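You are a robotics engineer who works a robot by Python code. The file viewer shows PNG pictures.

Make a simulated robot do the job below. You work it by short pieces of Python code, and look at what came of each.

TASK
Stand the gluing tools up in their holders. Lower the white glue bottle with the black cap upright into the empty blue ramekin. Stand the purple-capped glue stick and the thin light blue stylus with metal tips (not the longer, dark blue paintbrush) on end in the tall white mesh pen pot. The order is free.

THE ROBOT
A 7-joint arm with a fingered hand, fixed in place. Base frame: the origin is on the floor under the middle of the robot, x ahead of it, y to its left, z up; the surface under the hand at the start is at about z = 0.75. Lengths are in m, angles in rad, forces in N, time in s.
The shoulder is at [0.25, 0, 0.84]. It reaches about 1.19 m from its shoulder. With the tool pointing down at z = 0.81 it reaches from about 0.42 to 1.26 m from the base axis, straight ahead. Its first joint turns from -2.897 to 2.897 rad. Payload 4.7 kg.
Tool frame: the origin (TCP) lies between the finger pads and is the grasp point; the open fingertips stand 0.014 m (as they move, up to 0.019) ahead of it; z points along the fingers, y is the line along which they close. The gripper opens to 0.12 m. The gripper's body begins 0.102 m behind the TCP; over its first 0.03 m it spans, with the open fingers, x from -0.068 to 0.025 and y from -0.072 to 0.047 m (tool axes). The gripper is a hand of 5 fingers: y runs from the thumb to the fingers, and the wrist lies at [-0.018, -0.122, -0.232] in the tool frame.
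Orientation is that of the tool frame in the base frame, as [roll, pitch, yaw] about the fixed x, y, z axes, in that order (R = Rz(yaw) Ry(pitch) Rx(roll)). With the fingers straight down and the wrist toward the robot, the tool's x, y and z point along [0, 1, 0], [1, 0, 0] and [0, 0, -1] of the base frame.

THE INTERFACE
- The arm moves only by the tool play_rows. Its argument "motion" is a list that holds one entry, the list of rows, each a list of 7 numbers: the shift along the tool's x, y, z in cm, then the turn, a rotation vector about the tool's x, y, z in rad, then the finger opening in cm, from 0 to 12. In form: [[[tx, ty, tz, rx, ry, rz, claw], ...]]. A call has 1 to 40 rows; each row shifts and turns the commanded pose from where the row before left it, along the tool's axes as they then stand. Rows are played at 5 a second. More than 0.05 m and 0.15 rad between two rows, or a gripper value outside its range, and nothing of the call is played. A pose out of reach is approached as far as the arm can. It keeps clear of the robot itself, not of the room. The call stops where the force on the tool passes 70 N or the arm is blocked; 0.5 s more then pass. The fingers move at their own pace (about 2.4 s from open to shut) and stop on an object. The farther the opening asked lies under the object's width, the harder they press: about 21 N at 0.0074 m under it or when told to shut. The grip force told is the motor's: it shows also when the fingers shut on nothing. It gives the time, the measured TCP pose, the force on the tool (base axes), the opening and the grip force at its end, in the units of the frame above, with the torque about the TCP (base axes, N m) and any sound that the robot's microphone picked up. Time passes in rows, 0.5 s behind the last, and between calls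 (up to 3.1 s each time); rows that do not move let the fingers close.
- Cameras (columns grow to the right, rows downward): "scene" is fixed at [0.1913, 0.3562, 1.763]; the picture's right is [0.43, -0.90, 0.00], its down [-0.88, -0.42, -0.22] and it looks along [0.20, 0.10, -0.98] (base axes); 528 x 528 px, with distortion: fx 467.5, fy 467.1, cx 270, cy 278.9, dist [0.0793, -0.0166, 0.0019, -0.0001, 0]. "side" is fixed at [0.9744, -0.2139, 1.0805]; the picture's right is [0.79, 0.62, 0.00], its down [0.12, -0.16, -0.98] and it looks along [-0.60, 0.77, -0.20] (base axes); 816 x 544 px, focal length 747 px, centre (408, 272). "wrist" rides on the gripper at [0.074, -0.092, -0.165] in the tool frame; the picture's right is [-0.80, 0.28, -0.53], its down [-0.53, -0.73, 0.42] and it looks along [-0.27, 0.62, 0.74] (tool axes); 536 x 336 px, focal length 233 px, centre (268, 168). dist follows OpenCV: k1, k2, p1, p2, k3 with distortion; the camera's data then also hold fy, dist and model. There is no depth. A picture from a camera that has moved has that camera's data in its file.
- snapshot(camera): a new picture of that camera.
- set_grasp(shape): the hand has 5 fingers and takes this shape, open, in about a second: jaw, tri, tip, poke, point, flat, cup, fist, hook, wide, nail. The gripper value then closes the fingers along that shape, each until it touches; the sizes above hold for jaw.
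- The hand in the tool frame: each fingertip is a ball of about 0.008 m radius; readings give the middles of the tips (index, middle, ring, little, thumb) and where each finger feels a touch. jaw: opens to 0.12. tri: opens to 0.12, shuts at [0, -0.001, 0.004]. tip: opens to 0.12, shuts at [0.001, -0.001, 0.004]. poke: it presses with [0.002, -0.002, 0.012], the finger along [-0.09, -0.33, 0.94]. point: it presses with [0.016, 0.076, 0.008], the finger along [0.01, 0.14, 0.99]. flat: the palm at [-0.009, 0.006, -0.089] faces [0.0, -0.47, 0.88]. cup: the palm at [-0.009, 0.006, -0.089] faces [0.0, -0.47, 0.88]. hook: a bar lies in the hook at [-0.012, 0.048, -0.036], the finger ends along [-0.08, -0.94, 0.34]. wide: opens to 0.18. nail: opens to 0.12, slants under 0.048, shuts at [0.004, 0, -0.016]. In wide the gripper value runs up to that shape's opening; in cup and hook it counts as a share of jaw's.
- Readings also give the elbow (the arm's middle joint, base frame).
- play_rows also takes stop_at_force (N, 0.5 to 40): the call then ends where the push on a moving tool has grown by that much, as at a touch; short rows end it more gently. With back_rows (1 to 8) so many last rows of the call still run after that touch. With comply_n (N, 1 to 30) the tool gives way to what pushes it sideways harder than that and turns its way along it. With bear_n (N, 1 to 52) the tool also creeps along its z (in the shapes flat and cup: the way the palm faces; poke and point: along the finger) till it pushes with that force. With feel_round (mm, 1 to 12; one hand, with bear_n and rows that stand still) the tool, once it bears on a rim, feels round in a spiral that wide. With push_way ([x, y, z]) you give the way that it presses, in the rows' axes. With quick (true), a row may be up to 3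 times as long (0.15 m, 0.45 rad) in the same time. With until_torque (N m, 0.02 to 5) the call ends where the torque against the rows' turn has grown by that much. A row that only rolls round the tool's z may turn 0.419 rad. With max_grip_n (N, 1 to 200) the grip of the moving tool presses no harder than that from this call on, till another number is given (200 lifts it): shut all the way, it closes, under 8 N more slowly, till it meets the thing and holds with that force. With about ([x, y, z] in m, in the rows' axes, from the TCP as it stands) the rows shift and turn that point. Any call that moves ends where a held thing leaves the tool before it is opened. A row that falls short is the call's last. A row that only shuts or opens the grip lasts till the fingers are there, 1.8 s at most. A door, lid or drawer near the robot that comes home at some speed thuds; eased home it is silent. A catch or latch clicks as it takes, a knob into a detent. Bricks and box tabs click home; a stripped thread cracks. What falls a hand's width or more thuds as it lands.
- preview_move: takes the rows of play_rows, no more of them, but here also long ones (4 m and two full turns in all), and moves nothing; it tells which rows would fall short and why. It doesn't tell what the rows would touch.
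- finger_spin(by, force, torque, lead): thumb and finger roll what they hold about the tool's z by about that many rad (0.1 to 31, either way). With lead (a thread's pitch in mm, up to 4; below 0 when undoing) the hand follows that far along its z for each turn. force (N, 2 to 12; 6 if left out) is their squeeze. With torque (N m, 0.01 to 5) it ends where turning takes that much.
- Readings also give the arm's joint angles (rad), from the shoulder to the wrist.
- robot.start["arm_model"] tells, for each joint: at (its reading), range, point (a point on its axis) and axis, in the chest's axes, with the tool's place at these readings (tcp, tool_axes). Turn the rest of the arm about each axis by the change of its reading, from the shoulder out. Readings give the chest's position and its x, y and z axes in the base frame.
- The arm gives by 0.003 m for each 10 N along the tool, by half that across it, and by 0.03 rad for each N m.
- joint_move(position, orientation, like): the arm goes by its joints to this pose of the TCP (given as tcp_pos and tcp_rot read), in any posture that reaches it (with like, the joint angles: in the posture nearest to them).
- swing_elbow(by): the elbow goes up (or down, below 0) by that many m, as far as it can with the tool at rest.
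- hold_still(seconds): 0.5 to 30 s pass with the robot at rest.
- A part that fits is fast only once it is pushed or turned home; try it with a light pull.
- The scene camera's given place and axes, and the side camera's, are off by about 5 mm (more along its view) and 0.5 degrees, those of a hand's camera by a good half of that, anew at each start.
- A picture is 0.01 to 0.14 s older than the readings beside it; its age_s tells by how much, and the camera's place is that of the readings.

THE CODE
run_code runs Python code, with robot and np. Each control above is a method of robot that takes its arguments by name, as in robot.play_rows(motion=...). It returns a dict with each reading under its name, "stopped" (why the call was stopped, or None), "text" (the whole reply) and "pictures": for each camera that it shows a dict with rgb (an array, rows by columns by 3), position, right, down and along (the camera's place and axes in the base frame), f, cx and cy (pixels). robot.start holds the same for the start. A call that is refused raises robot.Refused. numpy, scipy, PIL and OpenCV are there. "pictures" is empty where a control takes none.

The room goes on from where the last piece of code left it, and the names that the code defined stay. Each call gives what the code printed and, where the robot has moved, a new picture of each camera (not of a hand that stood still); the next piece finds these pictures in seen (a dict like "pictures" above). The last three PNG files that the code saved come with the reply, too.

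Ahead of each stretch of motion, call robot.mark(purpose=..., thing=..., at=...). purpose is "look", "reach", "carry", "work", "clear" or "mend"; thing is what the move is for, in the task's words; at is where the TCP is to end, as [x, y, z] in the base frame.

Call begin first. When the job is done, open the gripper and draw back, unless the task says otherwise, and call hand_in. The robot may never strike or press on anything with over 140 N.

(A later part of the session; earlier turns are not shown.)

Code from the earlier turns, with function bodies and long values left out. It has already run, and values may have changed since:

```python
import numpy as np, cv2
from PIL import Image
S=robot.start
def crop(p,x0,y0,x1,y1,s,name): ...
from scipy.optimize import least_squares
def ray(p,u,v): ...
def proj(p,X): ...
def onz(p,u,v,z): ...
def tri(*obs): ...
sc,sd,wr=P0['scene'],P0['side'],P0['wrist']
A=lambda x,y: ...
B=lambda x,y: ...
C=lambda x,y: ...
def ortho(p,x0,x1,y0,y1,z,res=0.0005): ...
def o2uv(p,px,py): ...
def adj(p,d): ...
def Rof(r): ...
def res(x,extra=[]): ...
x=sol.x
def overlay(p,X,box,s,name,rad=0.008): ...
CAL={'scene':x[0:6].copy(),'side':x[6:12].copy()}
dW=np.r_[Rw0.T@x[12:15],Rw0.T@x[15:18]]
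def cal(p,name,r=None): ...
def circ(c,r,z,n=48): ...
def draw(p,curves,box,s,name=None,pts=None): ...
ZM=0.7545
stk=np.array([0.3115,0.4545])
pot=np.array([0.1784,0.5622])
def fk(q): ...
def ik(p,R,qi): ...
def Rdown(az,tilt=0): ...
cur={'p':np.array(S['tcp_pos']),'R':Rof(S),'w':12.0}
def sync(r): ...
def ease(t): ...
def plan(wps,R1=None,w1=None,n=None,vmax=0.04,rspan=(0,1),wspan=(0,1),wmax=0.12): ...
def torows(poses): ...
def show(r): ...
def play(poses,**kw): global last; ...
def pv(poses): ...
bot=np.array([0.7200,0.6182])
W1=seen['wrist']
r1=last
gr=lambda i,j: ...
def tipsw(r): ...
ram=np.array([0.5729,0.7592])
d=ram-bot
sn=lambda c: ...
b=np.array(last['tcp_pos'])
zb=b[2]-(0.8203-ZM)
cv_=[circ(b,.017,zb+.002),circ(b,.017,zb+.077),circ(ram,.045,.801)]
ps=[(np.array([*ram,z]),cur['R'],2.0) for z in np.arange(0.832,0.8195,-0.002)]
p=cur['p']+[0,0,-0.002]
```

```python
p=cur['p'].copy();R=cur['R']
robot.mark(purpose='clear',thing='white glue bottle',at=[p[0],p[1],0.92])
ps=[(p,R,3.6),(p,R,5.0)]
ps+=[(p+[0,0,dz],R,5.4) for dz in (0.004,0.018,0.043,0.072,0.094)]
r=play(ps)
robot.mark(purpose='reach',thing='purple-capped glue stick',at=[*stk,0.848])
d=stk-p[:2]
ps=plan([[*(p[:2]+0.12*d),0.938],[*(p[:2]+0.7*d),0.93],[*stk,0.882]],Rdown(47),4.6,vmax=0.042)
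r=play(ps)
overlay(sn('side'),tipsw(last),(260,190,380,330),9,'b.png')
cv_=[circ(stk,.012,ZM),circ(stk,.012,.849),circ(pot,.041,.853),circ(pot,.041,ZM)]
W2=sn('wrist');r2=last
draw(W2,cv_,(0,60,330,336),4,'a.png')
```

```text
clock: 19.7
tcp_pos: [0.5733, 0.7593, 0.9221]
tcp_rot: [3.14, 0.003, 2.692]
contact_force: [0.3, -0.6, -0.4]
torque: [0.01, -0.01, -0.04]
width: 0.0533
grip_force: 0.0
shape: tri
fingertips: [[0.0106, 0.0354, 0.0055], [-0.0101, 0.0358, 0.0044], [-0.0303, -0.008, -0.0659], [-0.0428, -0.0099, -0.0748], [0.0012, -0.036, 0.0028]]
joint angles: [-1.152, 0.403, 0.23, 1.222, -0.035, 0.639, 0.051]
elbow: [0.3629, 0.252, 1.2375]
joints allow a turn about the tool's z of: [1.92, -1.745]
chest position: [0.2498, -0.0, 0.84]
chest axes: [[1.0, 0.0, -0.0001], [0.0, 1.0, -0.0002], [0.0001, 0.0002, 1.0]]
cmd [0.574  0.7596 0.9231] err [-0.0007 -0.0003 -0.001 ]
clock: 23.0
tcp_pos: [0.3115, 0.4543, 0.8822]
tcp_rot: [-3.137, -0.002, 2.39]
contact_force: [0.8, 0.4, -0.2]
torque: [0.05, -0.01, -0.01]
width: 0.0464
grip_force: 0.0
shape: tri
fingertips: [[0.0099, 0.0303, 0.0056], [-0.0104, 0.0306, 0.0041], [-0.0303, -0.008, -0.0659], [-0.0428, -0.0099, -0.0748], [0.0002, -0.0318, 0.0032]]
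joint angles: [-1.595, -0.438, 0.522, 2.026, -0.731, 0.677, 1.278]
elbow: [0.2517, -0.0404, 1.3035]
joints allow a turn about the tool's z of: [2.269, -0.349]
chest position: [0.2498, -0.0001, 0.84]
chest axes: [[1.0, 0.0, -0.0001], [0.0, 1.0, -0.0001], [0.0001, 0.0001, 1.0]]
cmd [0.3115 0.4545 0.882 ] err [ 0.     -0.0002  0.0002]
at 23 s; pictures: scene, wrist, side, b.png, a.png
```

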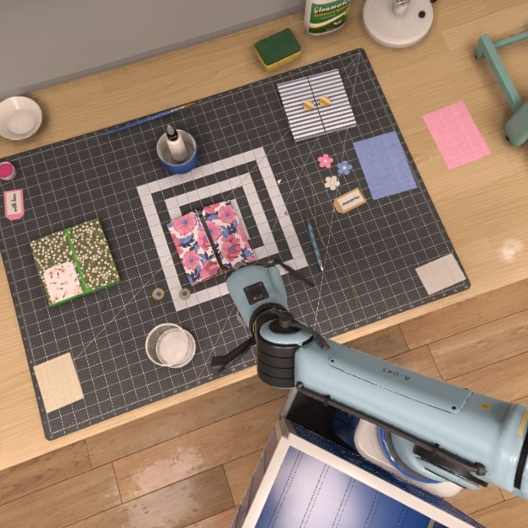

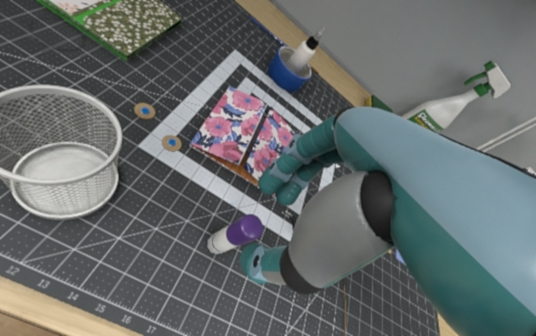

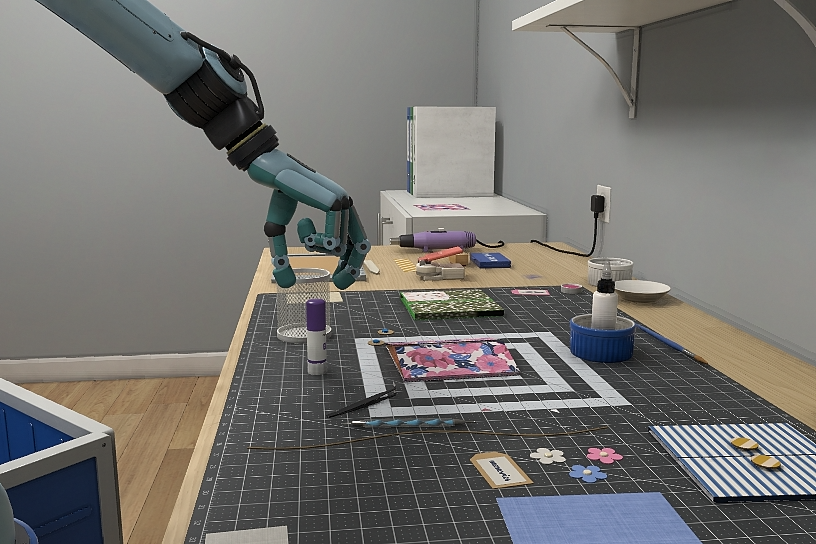

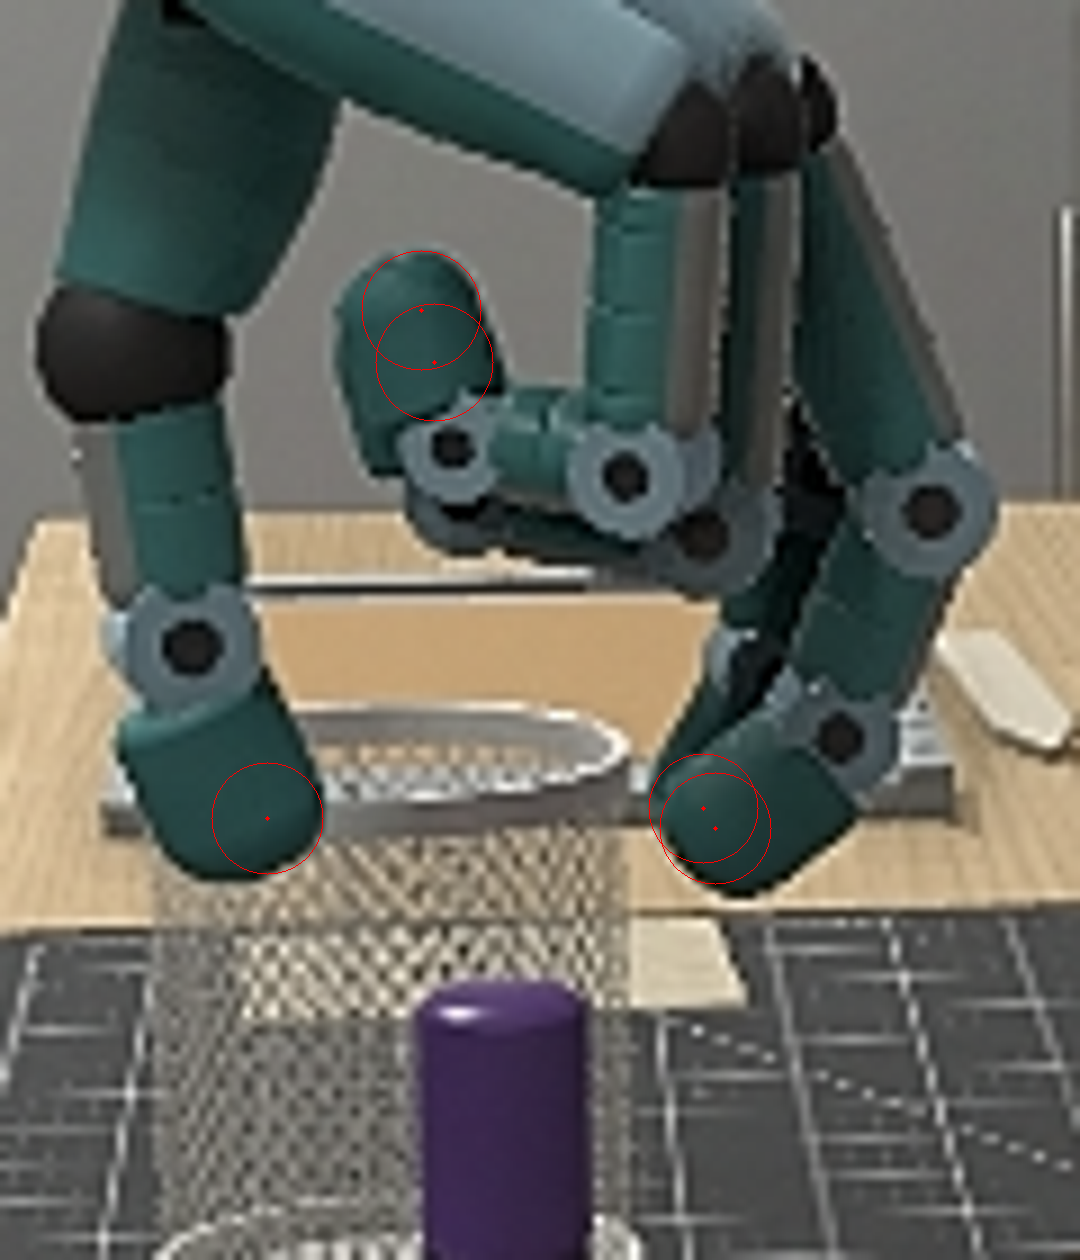

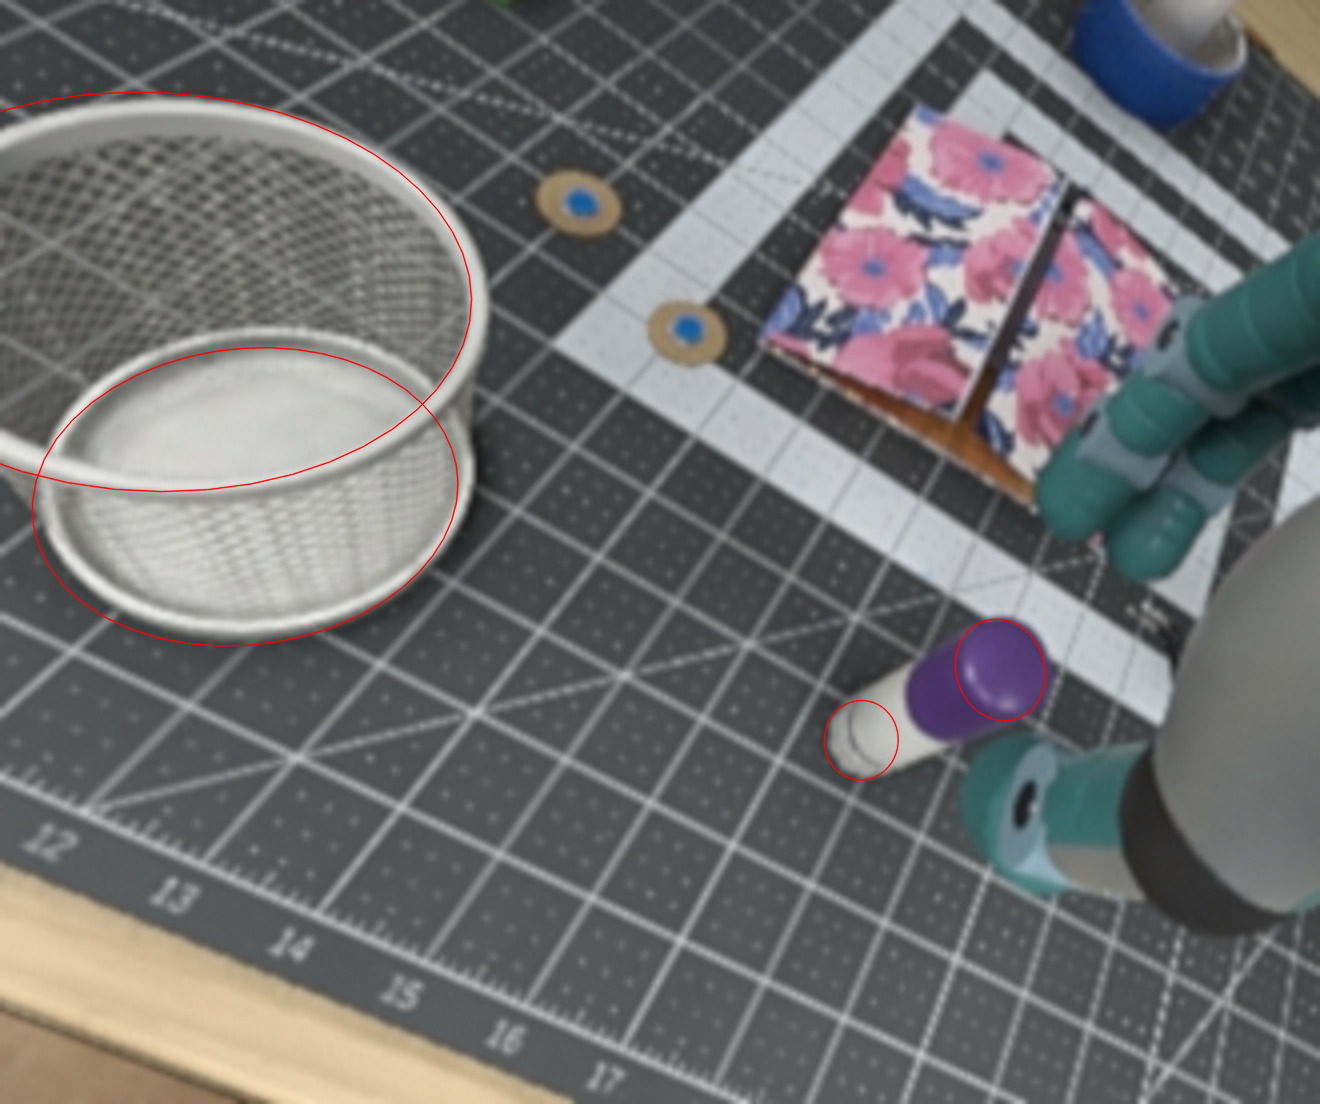

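```python
from scipy.optimize import minimize
from scipy.ndimage import map_coordinates, gaussian_filter, grey_opening, median_filter
MAT=x[18:22].copy()
def g2w(ij,M=None):
    M=MAT if M is None else M; ij=np.atleast_2d(ij); u=np.array([np.cos(M[3]),np.sin(M[3])]);v=np.array([-u[1],u[0]])
    return np.c_[M[1:3]+0.0254*(ij[:,:1]*u+ij[:,1:]*v),np.full(len(ij),M[0])]
def gridobs(p,maxd=0.7,srch=0.16):
    # measure grid-line offsets at the middles of cell edges
    g=p['rgb'].astype(float).mean(2); H,Wd=g.shape; out=[]
    sat=p['rgb'].max(2).astype(float)-p['rgb'].min(2)
    s=np.linspace(-0.3,0.3,31); t=np.linspace(-0.3,0.3,13)
    for i in range(-11,24):
      for j in range(-5,18):
        for ax in (0,1):
            c=np.array([i,j+.5]) if ax==0 else np.array([i+.5,j]); n=np.eye(2)[ax]; tt=np.eye(2)[1-ax]
            Xc=g2w(c)[0]
            if (Xc-p['position'])@p['along']<0.05 or np.linalg.norm(Xc-p['position'])>maxd: continue
            uv=proj(p,g2w((c+s[:,None,None]*n+t[None,:,None]*tt).reshape(-1,2)))
            if uv.min()<2 or uv[:,0].max()>Wd-3 or uv[:,1].max()>H-3: continue
            a=proj(p,g2w(np.array([c,c+.1*n,c+.1*tt]))); e=a[2]-a[0]; e/=np.linalg.norm(e); ppc=abs(np.cross(a[1]-a[0],e))*10
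            if ppc<7: continue
            v=map_coordinates(g,uv[:,::-1].T,order=1).reshape(31,13); st=map_coordinates(sat,uv[:,::-1].T,order=1)
            pr=v.mean(1); k=pr.argmax(); bg=np.median(pr)
            if bg>105 or st.mean()>22 or abs(s[k])>srch or pr[k]-bg<12 or max(pr[:3].mean(),pr[-3:].mean())-bg>0.35*(pr[k]-bg): continue
            w=np.clip(pr-(bg+pr[k])/2,0,None); w[abs(s-s[k])>0.16]=0
            o=(w*s).sum()/w.sum()
            out.append((c,tt,proj(p,g2w(c+o*n))[0]))
    return out
import warnings; warnings.filterwarnings('ignore')
def uncal(p,r):
    R=Rof(r); return adj(adj(p,np.r_[-R@dW[:3],0,0,0]),np.r_[0,0,0,-R@dW[3:]])
W2raw=uncal(W2,r2)
VW=[('scene',sc,None),('side',sd,None),('wrist',wr,S),('wrist',W1,r1),('wrist',W2raw,r2)]
GO=[gridobs(cal(p,n,r),maxd=1.3 if n!='wrist' else .6) for n,p,r in VW]
print([len(g) for g in GO])
def fitall():
    nw=sum(n=='wrist' for n,_,_ in VW)
    def cams_(y):
        cs=[];k=0
        for n,p,r in VW:
            if n=='scene': cs.append(adj(p,y[0:6]))
            elif n=='side': cs.append(adj(p,y[6:12]))
            else:
                R=Rof(r); cs.append(adj(p,np.r_[R@y[12:15],R@y[15:18]]+y[22+6*k:28+6*k]));k+=1
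        return cs
    def f(y):
        rr=[]
        for c,g in zip(cams_(y),GO):
            c_=np.array([a[0] for a in g]);t_=np.array([a[1] for a in g]);uv=np.array([a[2] for a in g])
            a=proj(c,g2w(c_,y[18:22]));b=proj(c,g2w(c_+.1*t_,y[18:22]));e=b-a;e/=np.linalg.norm(e,axis=1)[:,None]
            d=((uv-a)[:,0]*e[:,1]-(uv-a)[:,1]*e[:,0])/0.25; rr.append(d/np.sqrt(np.sqrt(1+d*d/4)))
        rr+=[y[0:3]/.004,y[3:6]/.006,y[6:9]/.004,y[9:12]/.006,y[12:15]/.0025,y[15:18]/.004,y[22:]/np.tile([.0004]*3+[.0012]*3,nw)]
        return np.concatenate(rr)
    s=least_squares(f,np.r_[CAL['scene'],CAL['side'],dW,MAT,np.zeros(6*nw)],x_scale=0.001)
    return s.x,cams_(s.x),s
y,CS,s_=fitall()
print(np.sqrt(np.mean(s_.fun**2)));print(y[:18].reshape(3,6).round(4),y[18:22].round(4),y[22:].reshape(-1,6).round(4))
print('sd',np.sqrt(np.diag(np.linalg.inv(s_.jac.T@s_.jac)))[18:22].round(4))
CAL['scene'],CAL['side'],dW,MAT=y[0:6],y[6:12],y[12:18],y[18:22]
Image.fromarray(W2['rgb'][70:230,0:135]).resize((135*8,160*8),Image.BICUBIC).save('a.png')
Image.fromarray(sd['rgb'][260:380,268:340]).resize((72*11,120*11),Image.BICUBIC).save('b.png')
Image.fromarray(sc['rgb'][315:375,140:202]).resize((62*16,60*16),Image.BICUBIC).save('c.png')
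```

```text
[918, 489, 225, 141, 282]
0.5330067494202417
[[ 0.003  -0.0012 -0.0024 -0.0048  0.0014 -0.0044]
 [-0.0028  0.0042  0.0017 -0.0003 -0.0043 -0.0093]
 [ 0.0026  0.0001 -0.0003  0.0068 -0.004  -0.0021]] [ 0.7557  0.2474  0.6006 -0.7867] [[ 0.0001  0.     -0.0003 -0.0004 -0.0001 -0.0002]
 [ 0.0002  0.     -0.0003 -0.0004  0.0009  0.0003]
 [-0.0003 -0.0001  0.0006 -0.0001 -0.0005  0.0001]]
sd [0.0019 0.0007 0.0008 0.0012]
at 23 s; pictures: a.png, b.png, c.png
```

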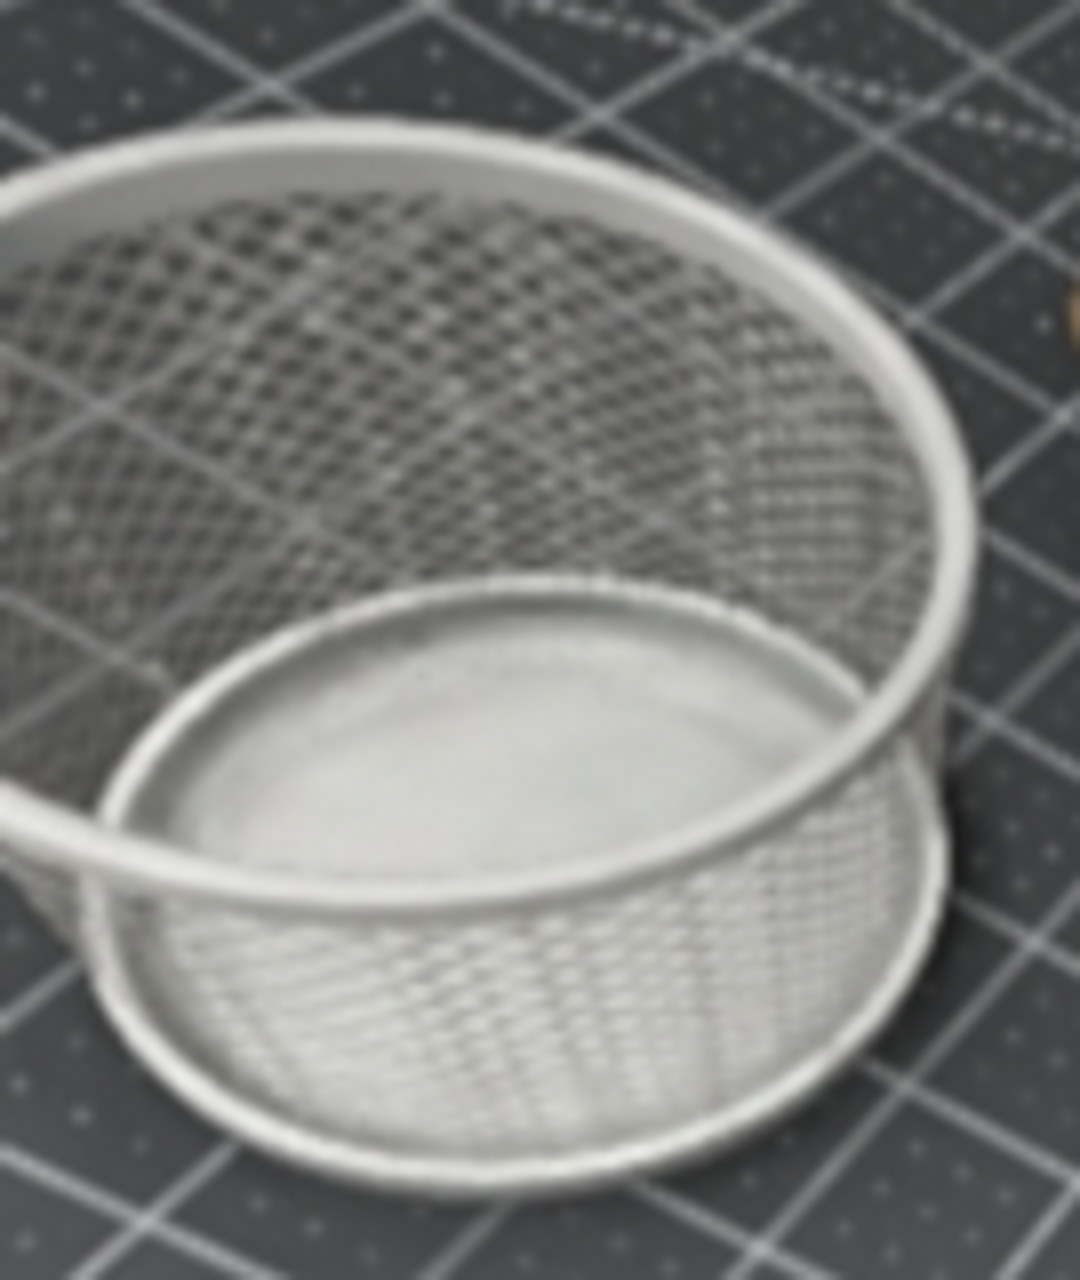

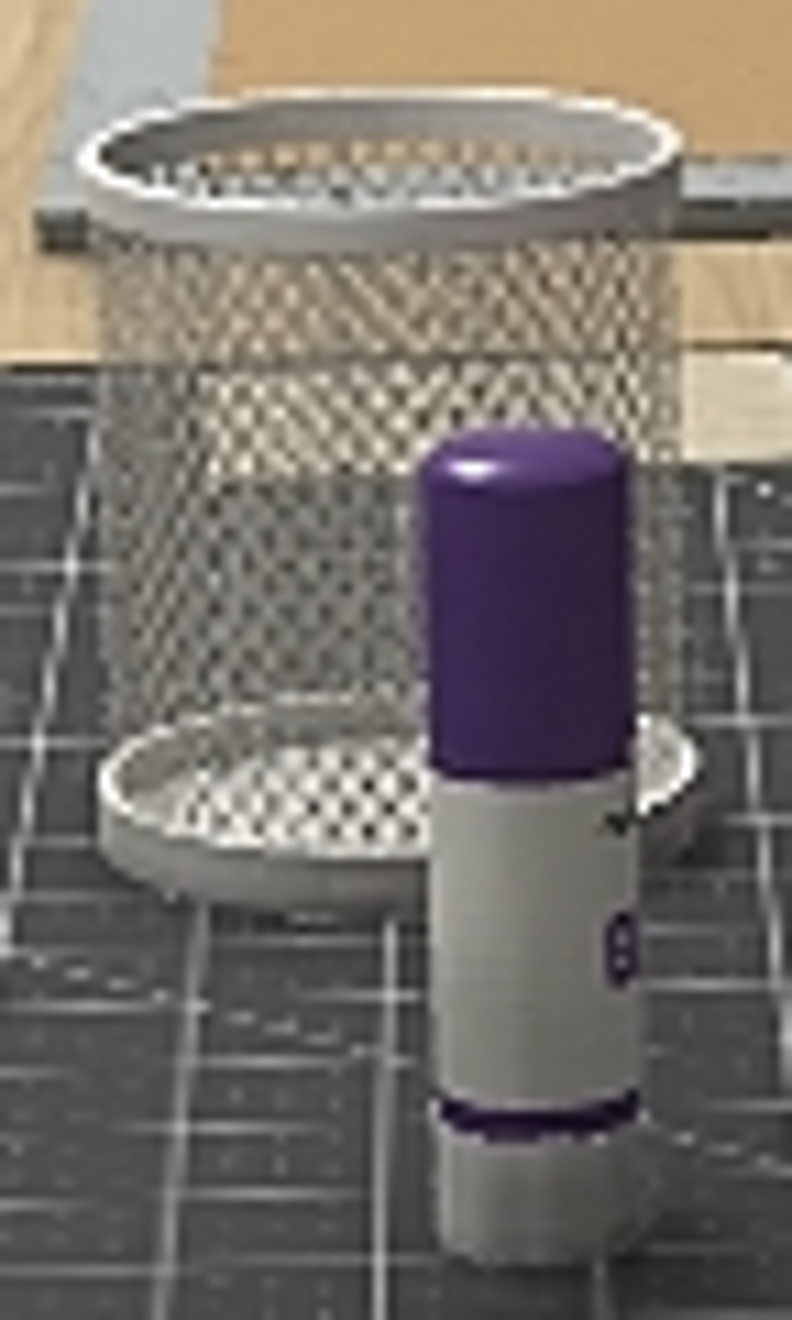

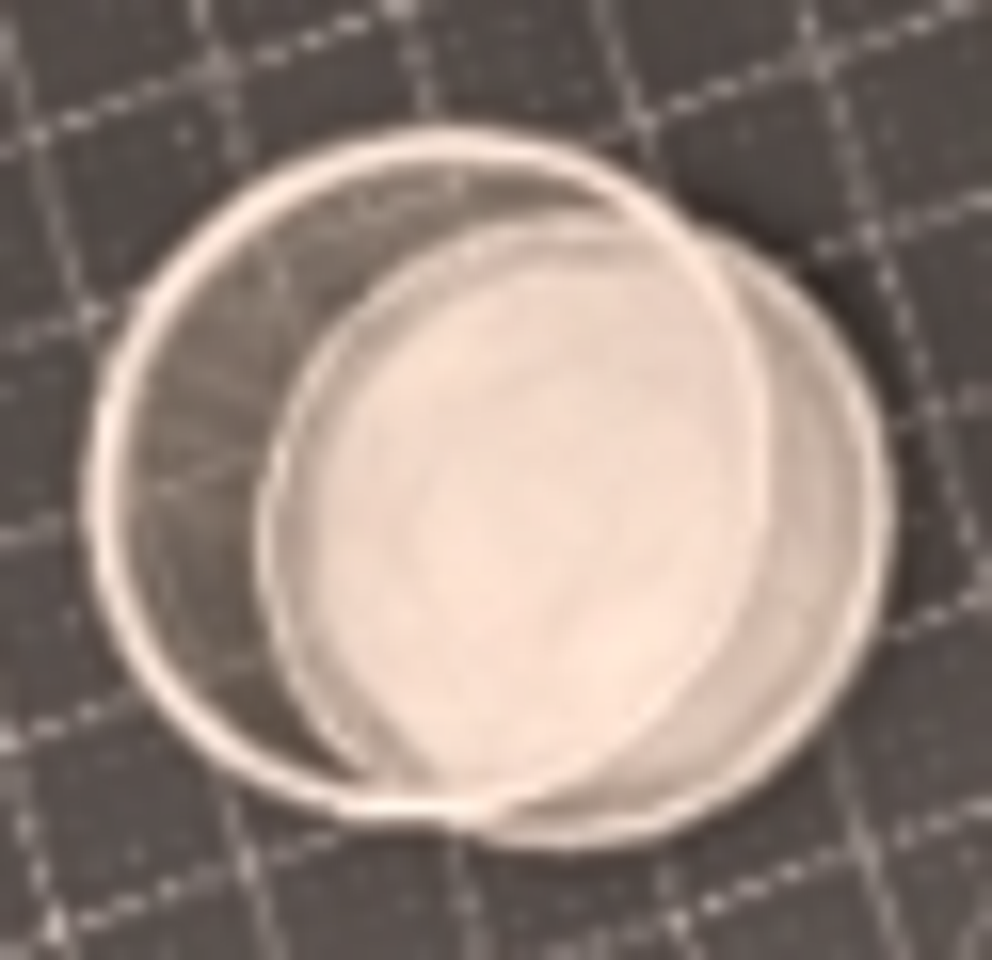

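```python
csc,csd,cw0,cw1,cw2=CS
a_=lambda X,Y:(cw2,X/8-.5,70+Y/8-.5); b_=lambda X,Y:(csd,268+X/11-.5,260+Y/11-.5); c_=lambda X,Y:(csc,140+X/16-.5,315+Y/16-.5)
def fitcirc(obs,c0):
    def f(c):
        rr=[]
        for p,u,v in obs:
            uv=proj(p,circ(c[:2],c[3],c[2],1500)); rr.append(np.min(np.linalg.norm(uv-[u,v],axis=1)))
        return rr
    s=least_squares(f,c0,x_scale=.001,diff_step=1e-4); return s.x.round(4),np.round(np.sqrt(np.mean(s.fun**2)),2)
rim=[a_(*p) for p in [(10,198),(340,131),(600,166),(800,262),(957,520),(890,705),(690,845),(400,892),(120,846)]]+[b_(*p) for p in [(88,165),(672,143),(400,93),(330,207),(560,185),(200,113)]]+[c_(*p) for p in [(450,145),(103,490),(410,807),(760,440),(200,245),(195,725),(680,240)]]
print('rim',fitcirc(rim,[*pot,.853,.04]))
band=[a_(*p) for p in [(540,583),(250,660),(110,815),(200,1090),(490,1168),(800,1055),(937,850),(800,645)]]+[b_(*p) for p in [(108,785),(690,760),(330,850),(190,830)]]+[c_(*p) for p in [(265,530),(570,835),(878,510),(560,220),(790,745),(800,305)]]
print('band',fitcirc(band,[*pot,.763,.04]))
fl=[a_(*p) for p in [(540,622),(300,690),(750,660),(180,820)]]+[b_(*p) for p in [(330,742),(210,770)]]+[c_(*p) for p in [(315,530),(570,268),(390,340)]]
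print('floor',fitcirc(fl,[*pot,.758,.037]))
aa=lambda X,Y:(cw2,X/4-.5,60+Y/4-.5)
print('stick top',tri(b_(526,447),(csc,)+A(472,905)[1:],aa(1008,664)))
print('cap edge',fitcirc([b_(432,766),b_(530,782),b_(634,762),aa(907,692),aa(930,735),aa(916,665)],[*stk,.81,.012]))
cv_=[circ(stk,.012,MAT[0]),circ(stk,.012,.849),circ(stk,.009,.8525)]
draw(csd,cv_,(295,290,340,385),13,'b.png');draw(cw2,cv_,(195,200,275,265),13,'a.png')
for az in (47,60,70,80):
    ps=plan([[*pot,0.96]],Rdown(az),n=8); ps2=[(np.array([*pot,z]),Rdown(az),4.6) for z in (.92,.88,.85)]; print(az); pv(ps+ps2)
```

```text
rim (array([0.1789, 0.563 , 0.8535, 0.0395]), np.float64(0.38))
band (array([0.1786, 0.5637, 0.7658, 0.0398]), np.float64(0.54))
floor (array([0.1786, 0.5651, 0.7603, 0.035 ]), np.float64(0.52))
stick top (array([0.311 , 0.4557, 0.8523]), [0.0003, 0.0004, 0.0004])
cap edge (array([0.3148, 0.4552, 0.8119, 0.0131]), np.float64(1.21))
47
every row is in reach
fingertips at the last pose, as now bent (base frame): [[0.191, 0.593, 0.845], [0.206, 0.579, 0.846], [0.194, 0.537, 0.916], [0.202, 0.526, 0.924], [0.155, 0.54, 0.847]]
60
every row is in reach
fingertips at the last pose, as now bent (base frame): [[0.184, 0.595, 0.845], [0.201, 0.585, 0.846], [0.199, 0.541, 0.916], [0.209, 0.533, 0.924], [0.161, 0.535, 0.847]]
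70
every row is in reach
fingertips at the last pose, as now bent (base frame): [[0.178, 0.596, 0.845], [0.197, 0.589, 0.846], [0.203, 0.545, 0.916], [0.214, 0.539, 0.924], [0.166, 0.533, 0.847]]
80
every row is in reach
fingertips at the last pose, as now bent (base frame): [[0.173, 0.595, 0.845], [0.193, 0.592, 0.846], [0.206, 0.55, 0.916], [0.218, 0.545, 0.924], [0.171, 0.531, 0.847]]
at 23 s; pictures: scene, wrist, side, b.png, a.png
```

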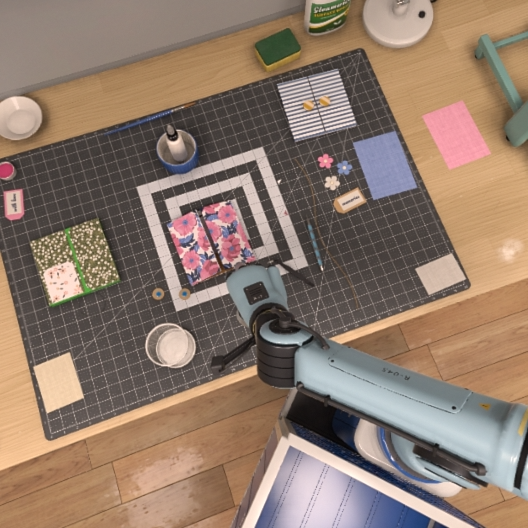

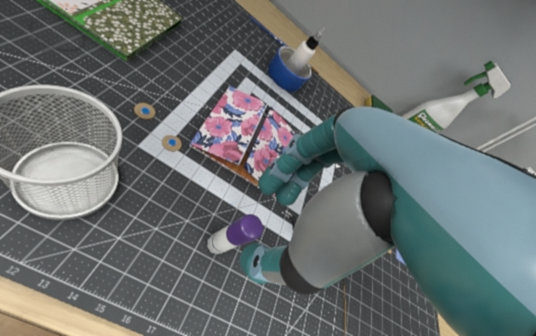

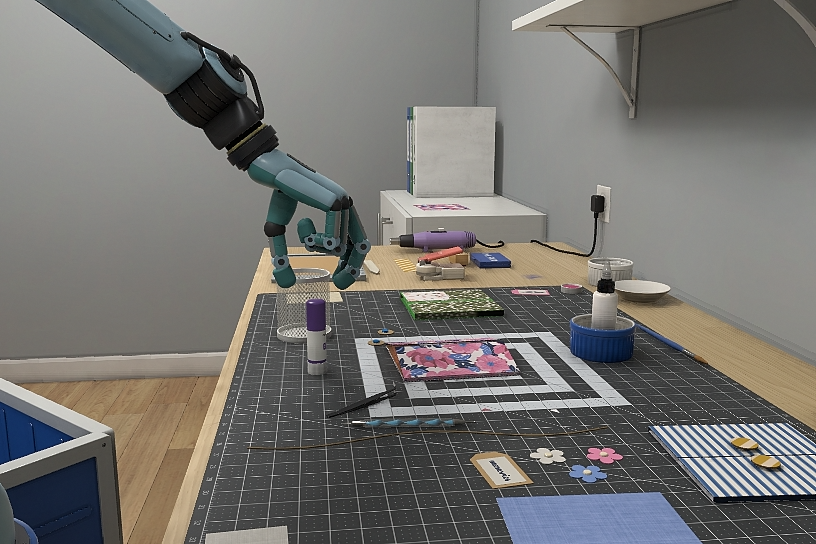

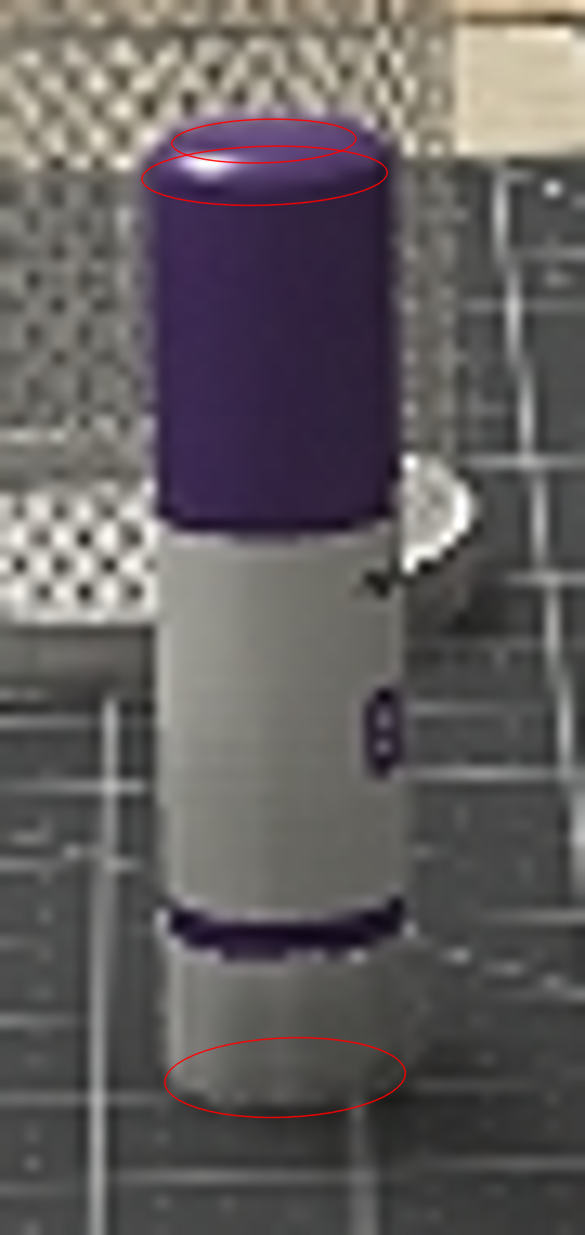

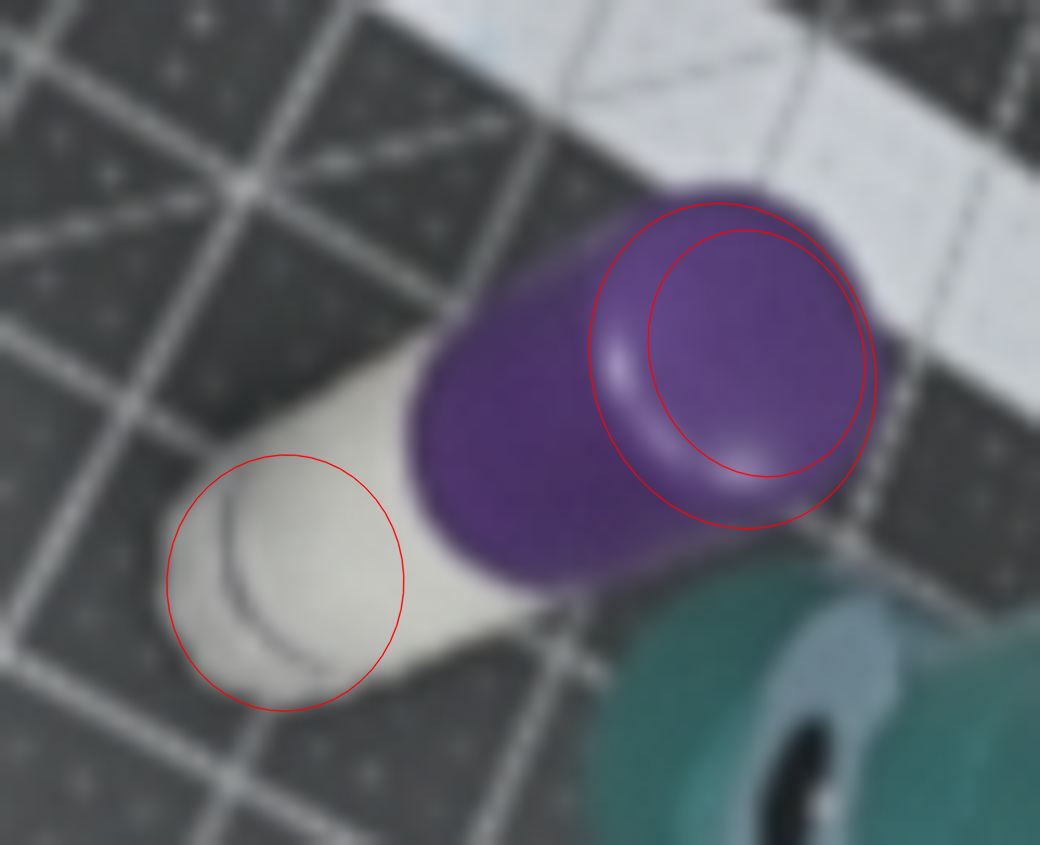

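```python
stk=np.array([0.3113,0.4556]); pot=np.array([0.1788,0.5634])
robot.mark(purpose='reach',thing='purple-capped glue stick',at=[*stk,0.849])
r=robot.set_grasp(shape='tip'); show(r); cur['w']=12.0
R=cur['R']; p=np.array([*stk,0.849])-0.0007*R[:,0]
r=play(plan([p],None,3.8,n=8))
overlay(sn('side'),tipsw(last),(260,220,380,350),9,'b.png')
w=sn('wrist'); draw(w,[circ(stk,.012,MAT[0]),circ(stk,.012,.849)]+[circ(t,.008,t[2]) for t in tipsw(last)[[0,4]]],(190,150,330,300),7,'a.png')
```

```text
clock: 23.9
tcp_pos: [0.3114, 0.4545, 0.8826]
tcp_rot: [-3.136, -0.004, 2.39]
contact_force: [-0.7, 0.4, 0.6]
torque: [0.04, 0.02, 0.0]
width: 0.1111
grip_force: 0.1
shape: tip
fingertips: [[0.0009, 0.0638, 0.0048], [-0.0116, -0.0052, -0.0547], [-0.0303, -0.008, -0.0659], [-0.0428, -0.0099, -0.0748], [-0.0007, -0.0646, 0.0034]]
joint angles: [-1.595, -0.436, 0.52, 2.025, -0.726, 0.677, 1.274]
elbow: [0.2517, -0.0404, 1.3035]
chest position: [0.2498, -0.0001, 0.84]
chest axes: [[1.0, 0.0, -0.0001], [0.0, 1.0, -0.0001], [0.0001, 0.0001, 1.0]]
clock: 26.2
tcp_pos: [0.3094, 0.4545, 0.8484]
tcp_rot: [-3.136, -0.004, 2.39]
contact_force: [0.0, 0.0, 0.2]
torque: [0.01, 0.01, 0.0]
width: 0.0375
grip_force: 0.0
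shape: tip
fingertips: [[0.0007, 0.0273, 0.0053], [-0.0101, -0.0056, -0.0575], [-0.0303, -0.008, -0.0659], [-0.0428, -0.0099, -0.0748], [0.0008, -0.0285, 0.0038]]
joint angles: [-1.597, -0.431, 0.579, 2.037, -0.794, 0.623, 1.36]
elbow: [0.2542, -0.0235, 1.2974]
joints allow a turn about the tool's z of: [2.269, -0.349]
chest position: [0.2498, -0.0001, 0.84]
chest axes: [[1.0, 0.0, -0.0001], [0.0, 1.0, -0.0001], [0.0001, 0.0001, 1.0]]
cmd [0.3118 0.4551 0.849 ] err [-0.0024 -0.0006 -0.0006]
at 26 s; pictures: scene, wrist, side, b.png, a.png
```

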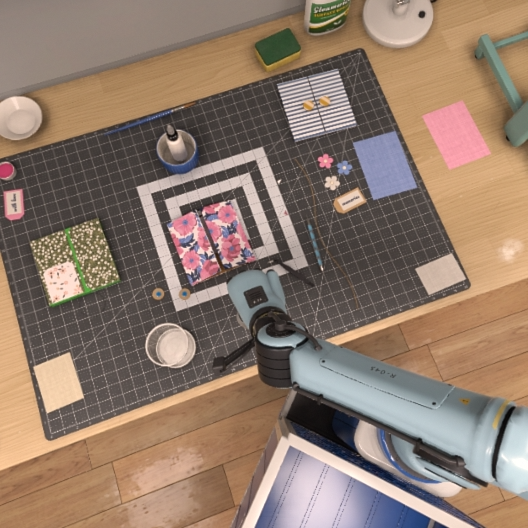

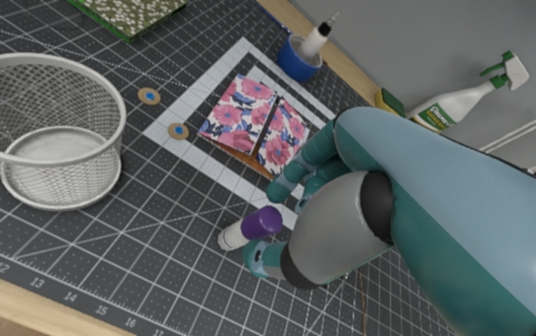

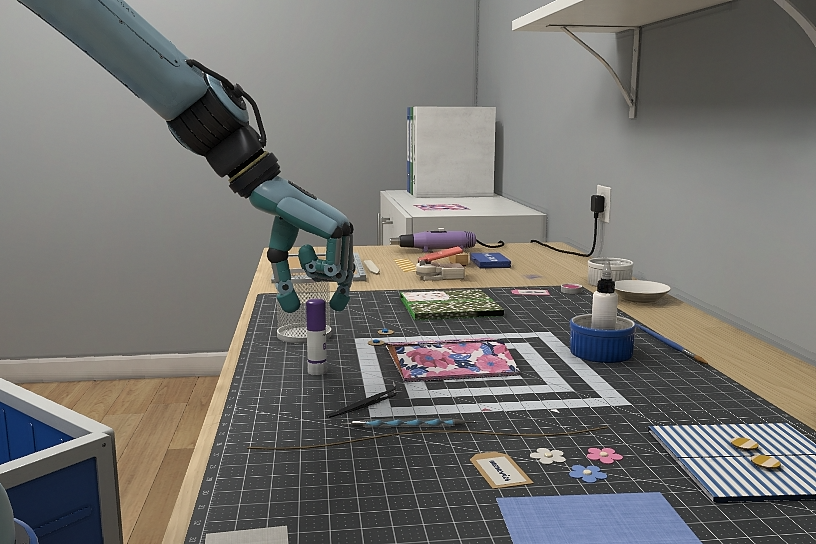

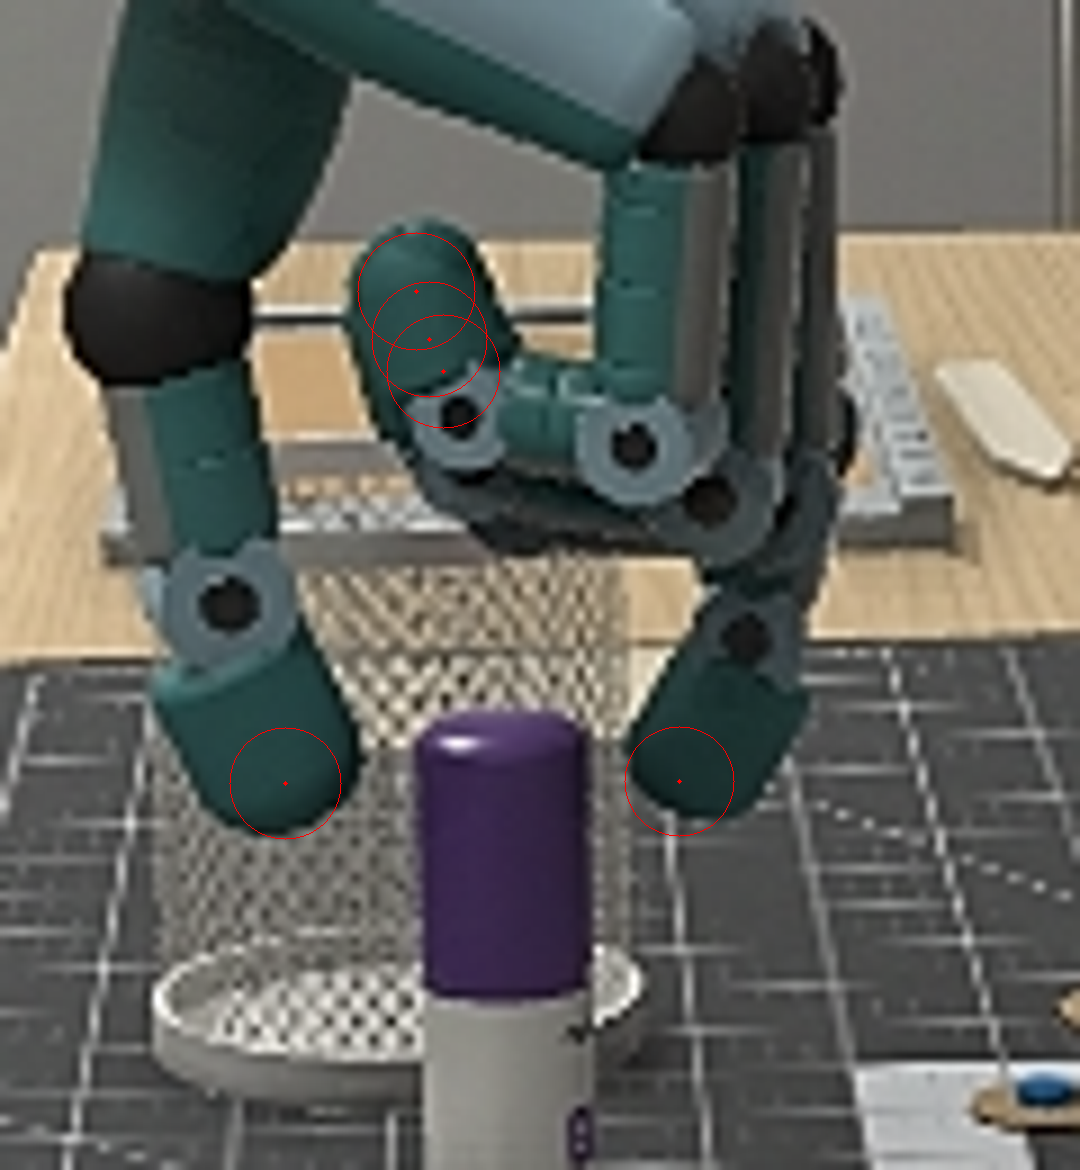

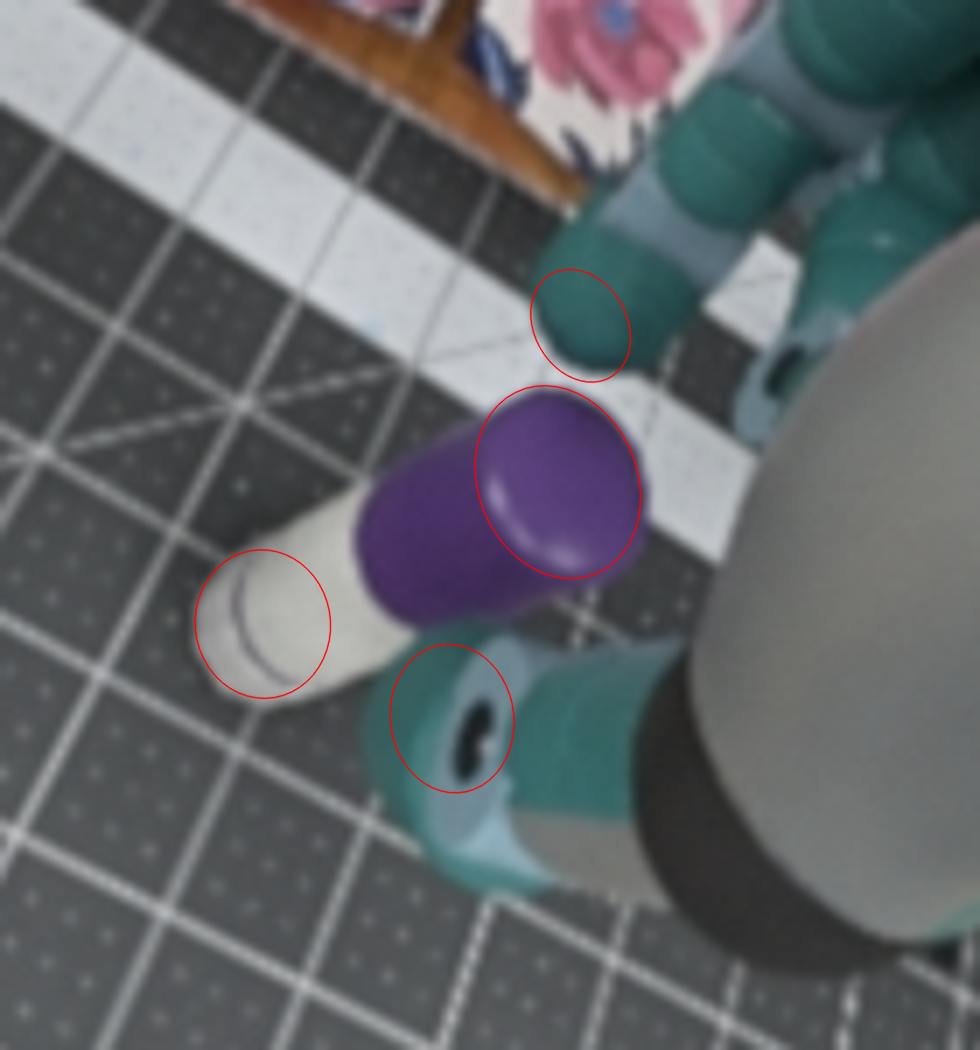

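```python
R=cur['R']; p=cur['p']+R[:,0]*(-0.0012)+R[:,1]*0.0024
ps=[(p,R,3.4),(p,R,3.0),(p,R,1.4),(p,R,1.4)]
r=play(ps,max_grip_n=5)
overlay(sn('side'),tipsw(last),(260,250,380,380),9,'b.png')
w=sn('wrist'); draw(w,[circ(stk,.012,MAT[0]),circ(stk,.012,.849)]+[circ(t,.008,t[2]) for t in tipsw(last)[[0,4]]],(190,150,330,300),7,'a.png')
```

```text
clock: 28.2
tcp_pos: [0.313, 0.4564, 0.8488]
tcp_rot: [-3.136, -0.004, 2.39]
contact_force: [-1.1, -0.2, 0.6]
mean force: [0.04, 0.1, 0.44]
torque: [0.04, -0.02, 0.0]
width: 0.0151
grip_force: 3.9
shape: tip
fingertips: [[0.0002, 0.0171, 0.0063], [-0.0099, -0.0043, -0.0647], [-0.0298, -0.0084, -0.0744], [-0.0431, -0.0079, -0.0797], [0.0006, -0.0207, 0.004]]
touch: [[0.0012, 0.0114, 0.0056], -, -, -, [-0.0009, -0.0132, 0.0047]]
joint angles: [-1.588, -0.431, 0.579, 2.035, -0.794, 0.618, 1.354]
elbow: [0.2476, -0.0215, 1.2966]
joints allow a turn about the tool's z of: [2.269, -0.349]
chest position: [0.2498, -0.0001, 0.84]
chest axes: [[1.0, 0.0, -0.0001], [0.0, 1.0, -0.0001], [0.0001, 0.0001, 1.0]]
cmd [0.3143 0.4561 0.849 ] err [-0.0013  0.0003 -0.0002]
at 28 s; pictures: scene, wrist, side, b.png, a.png
```

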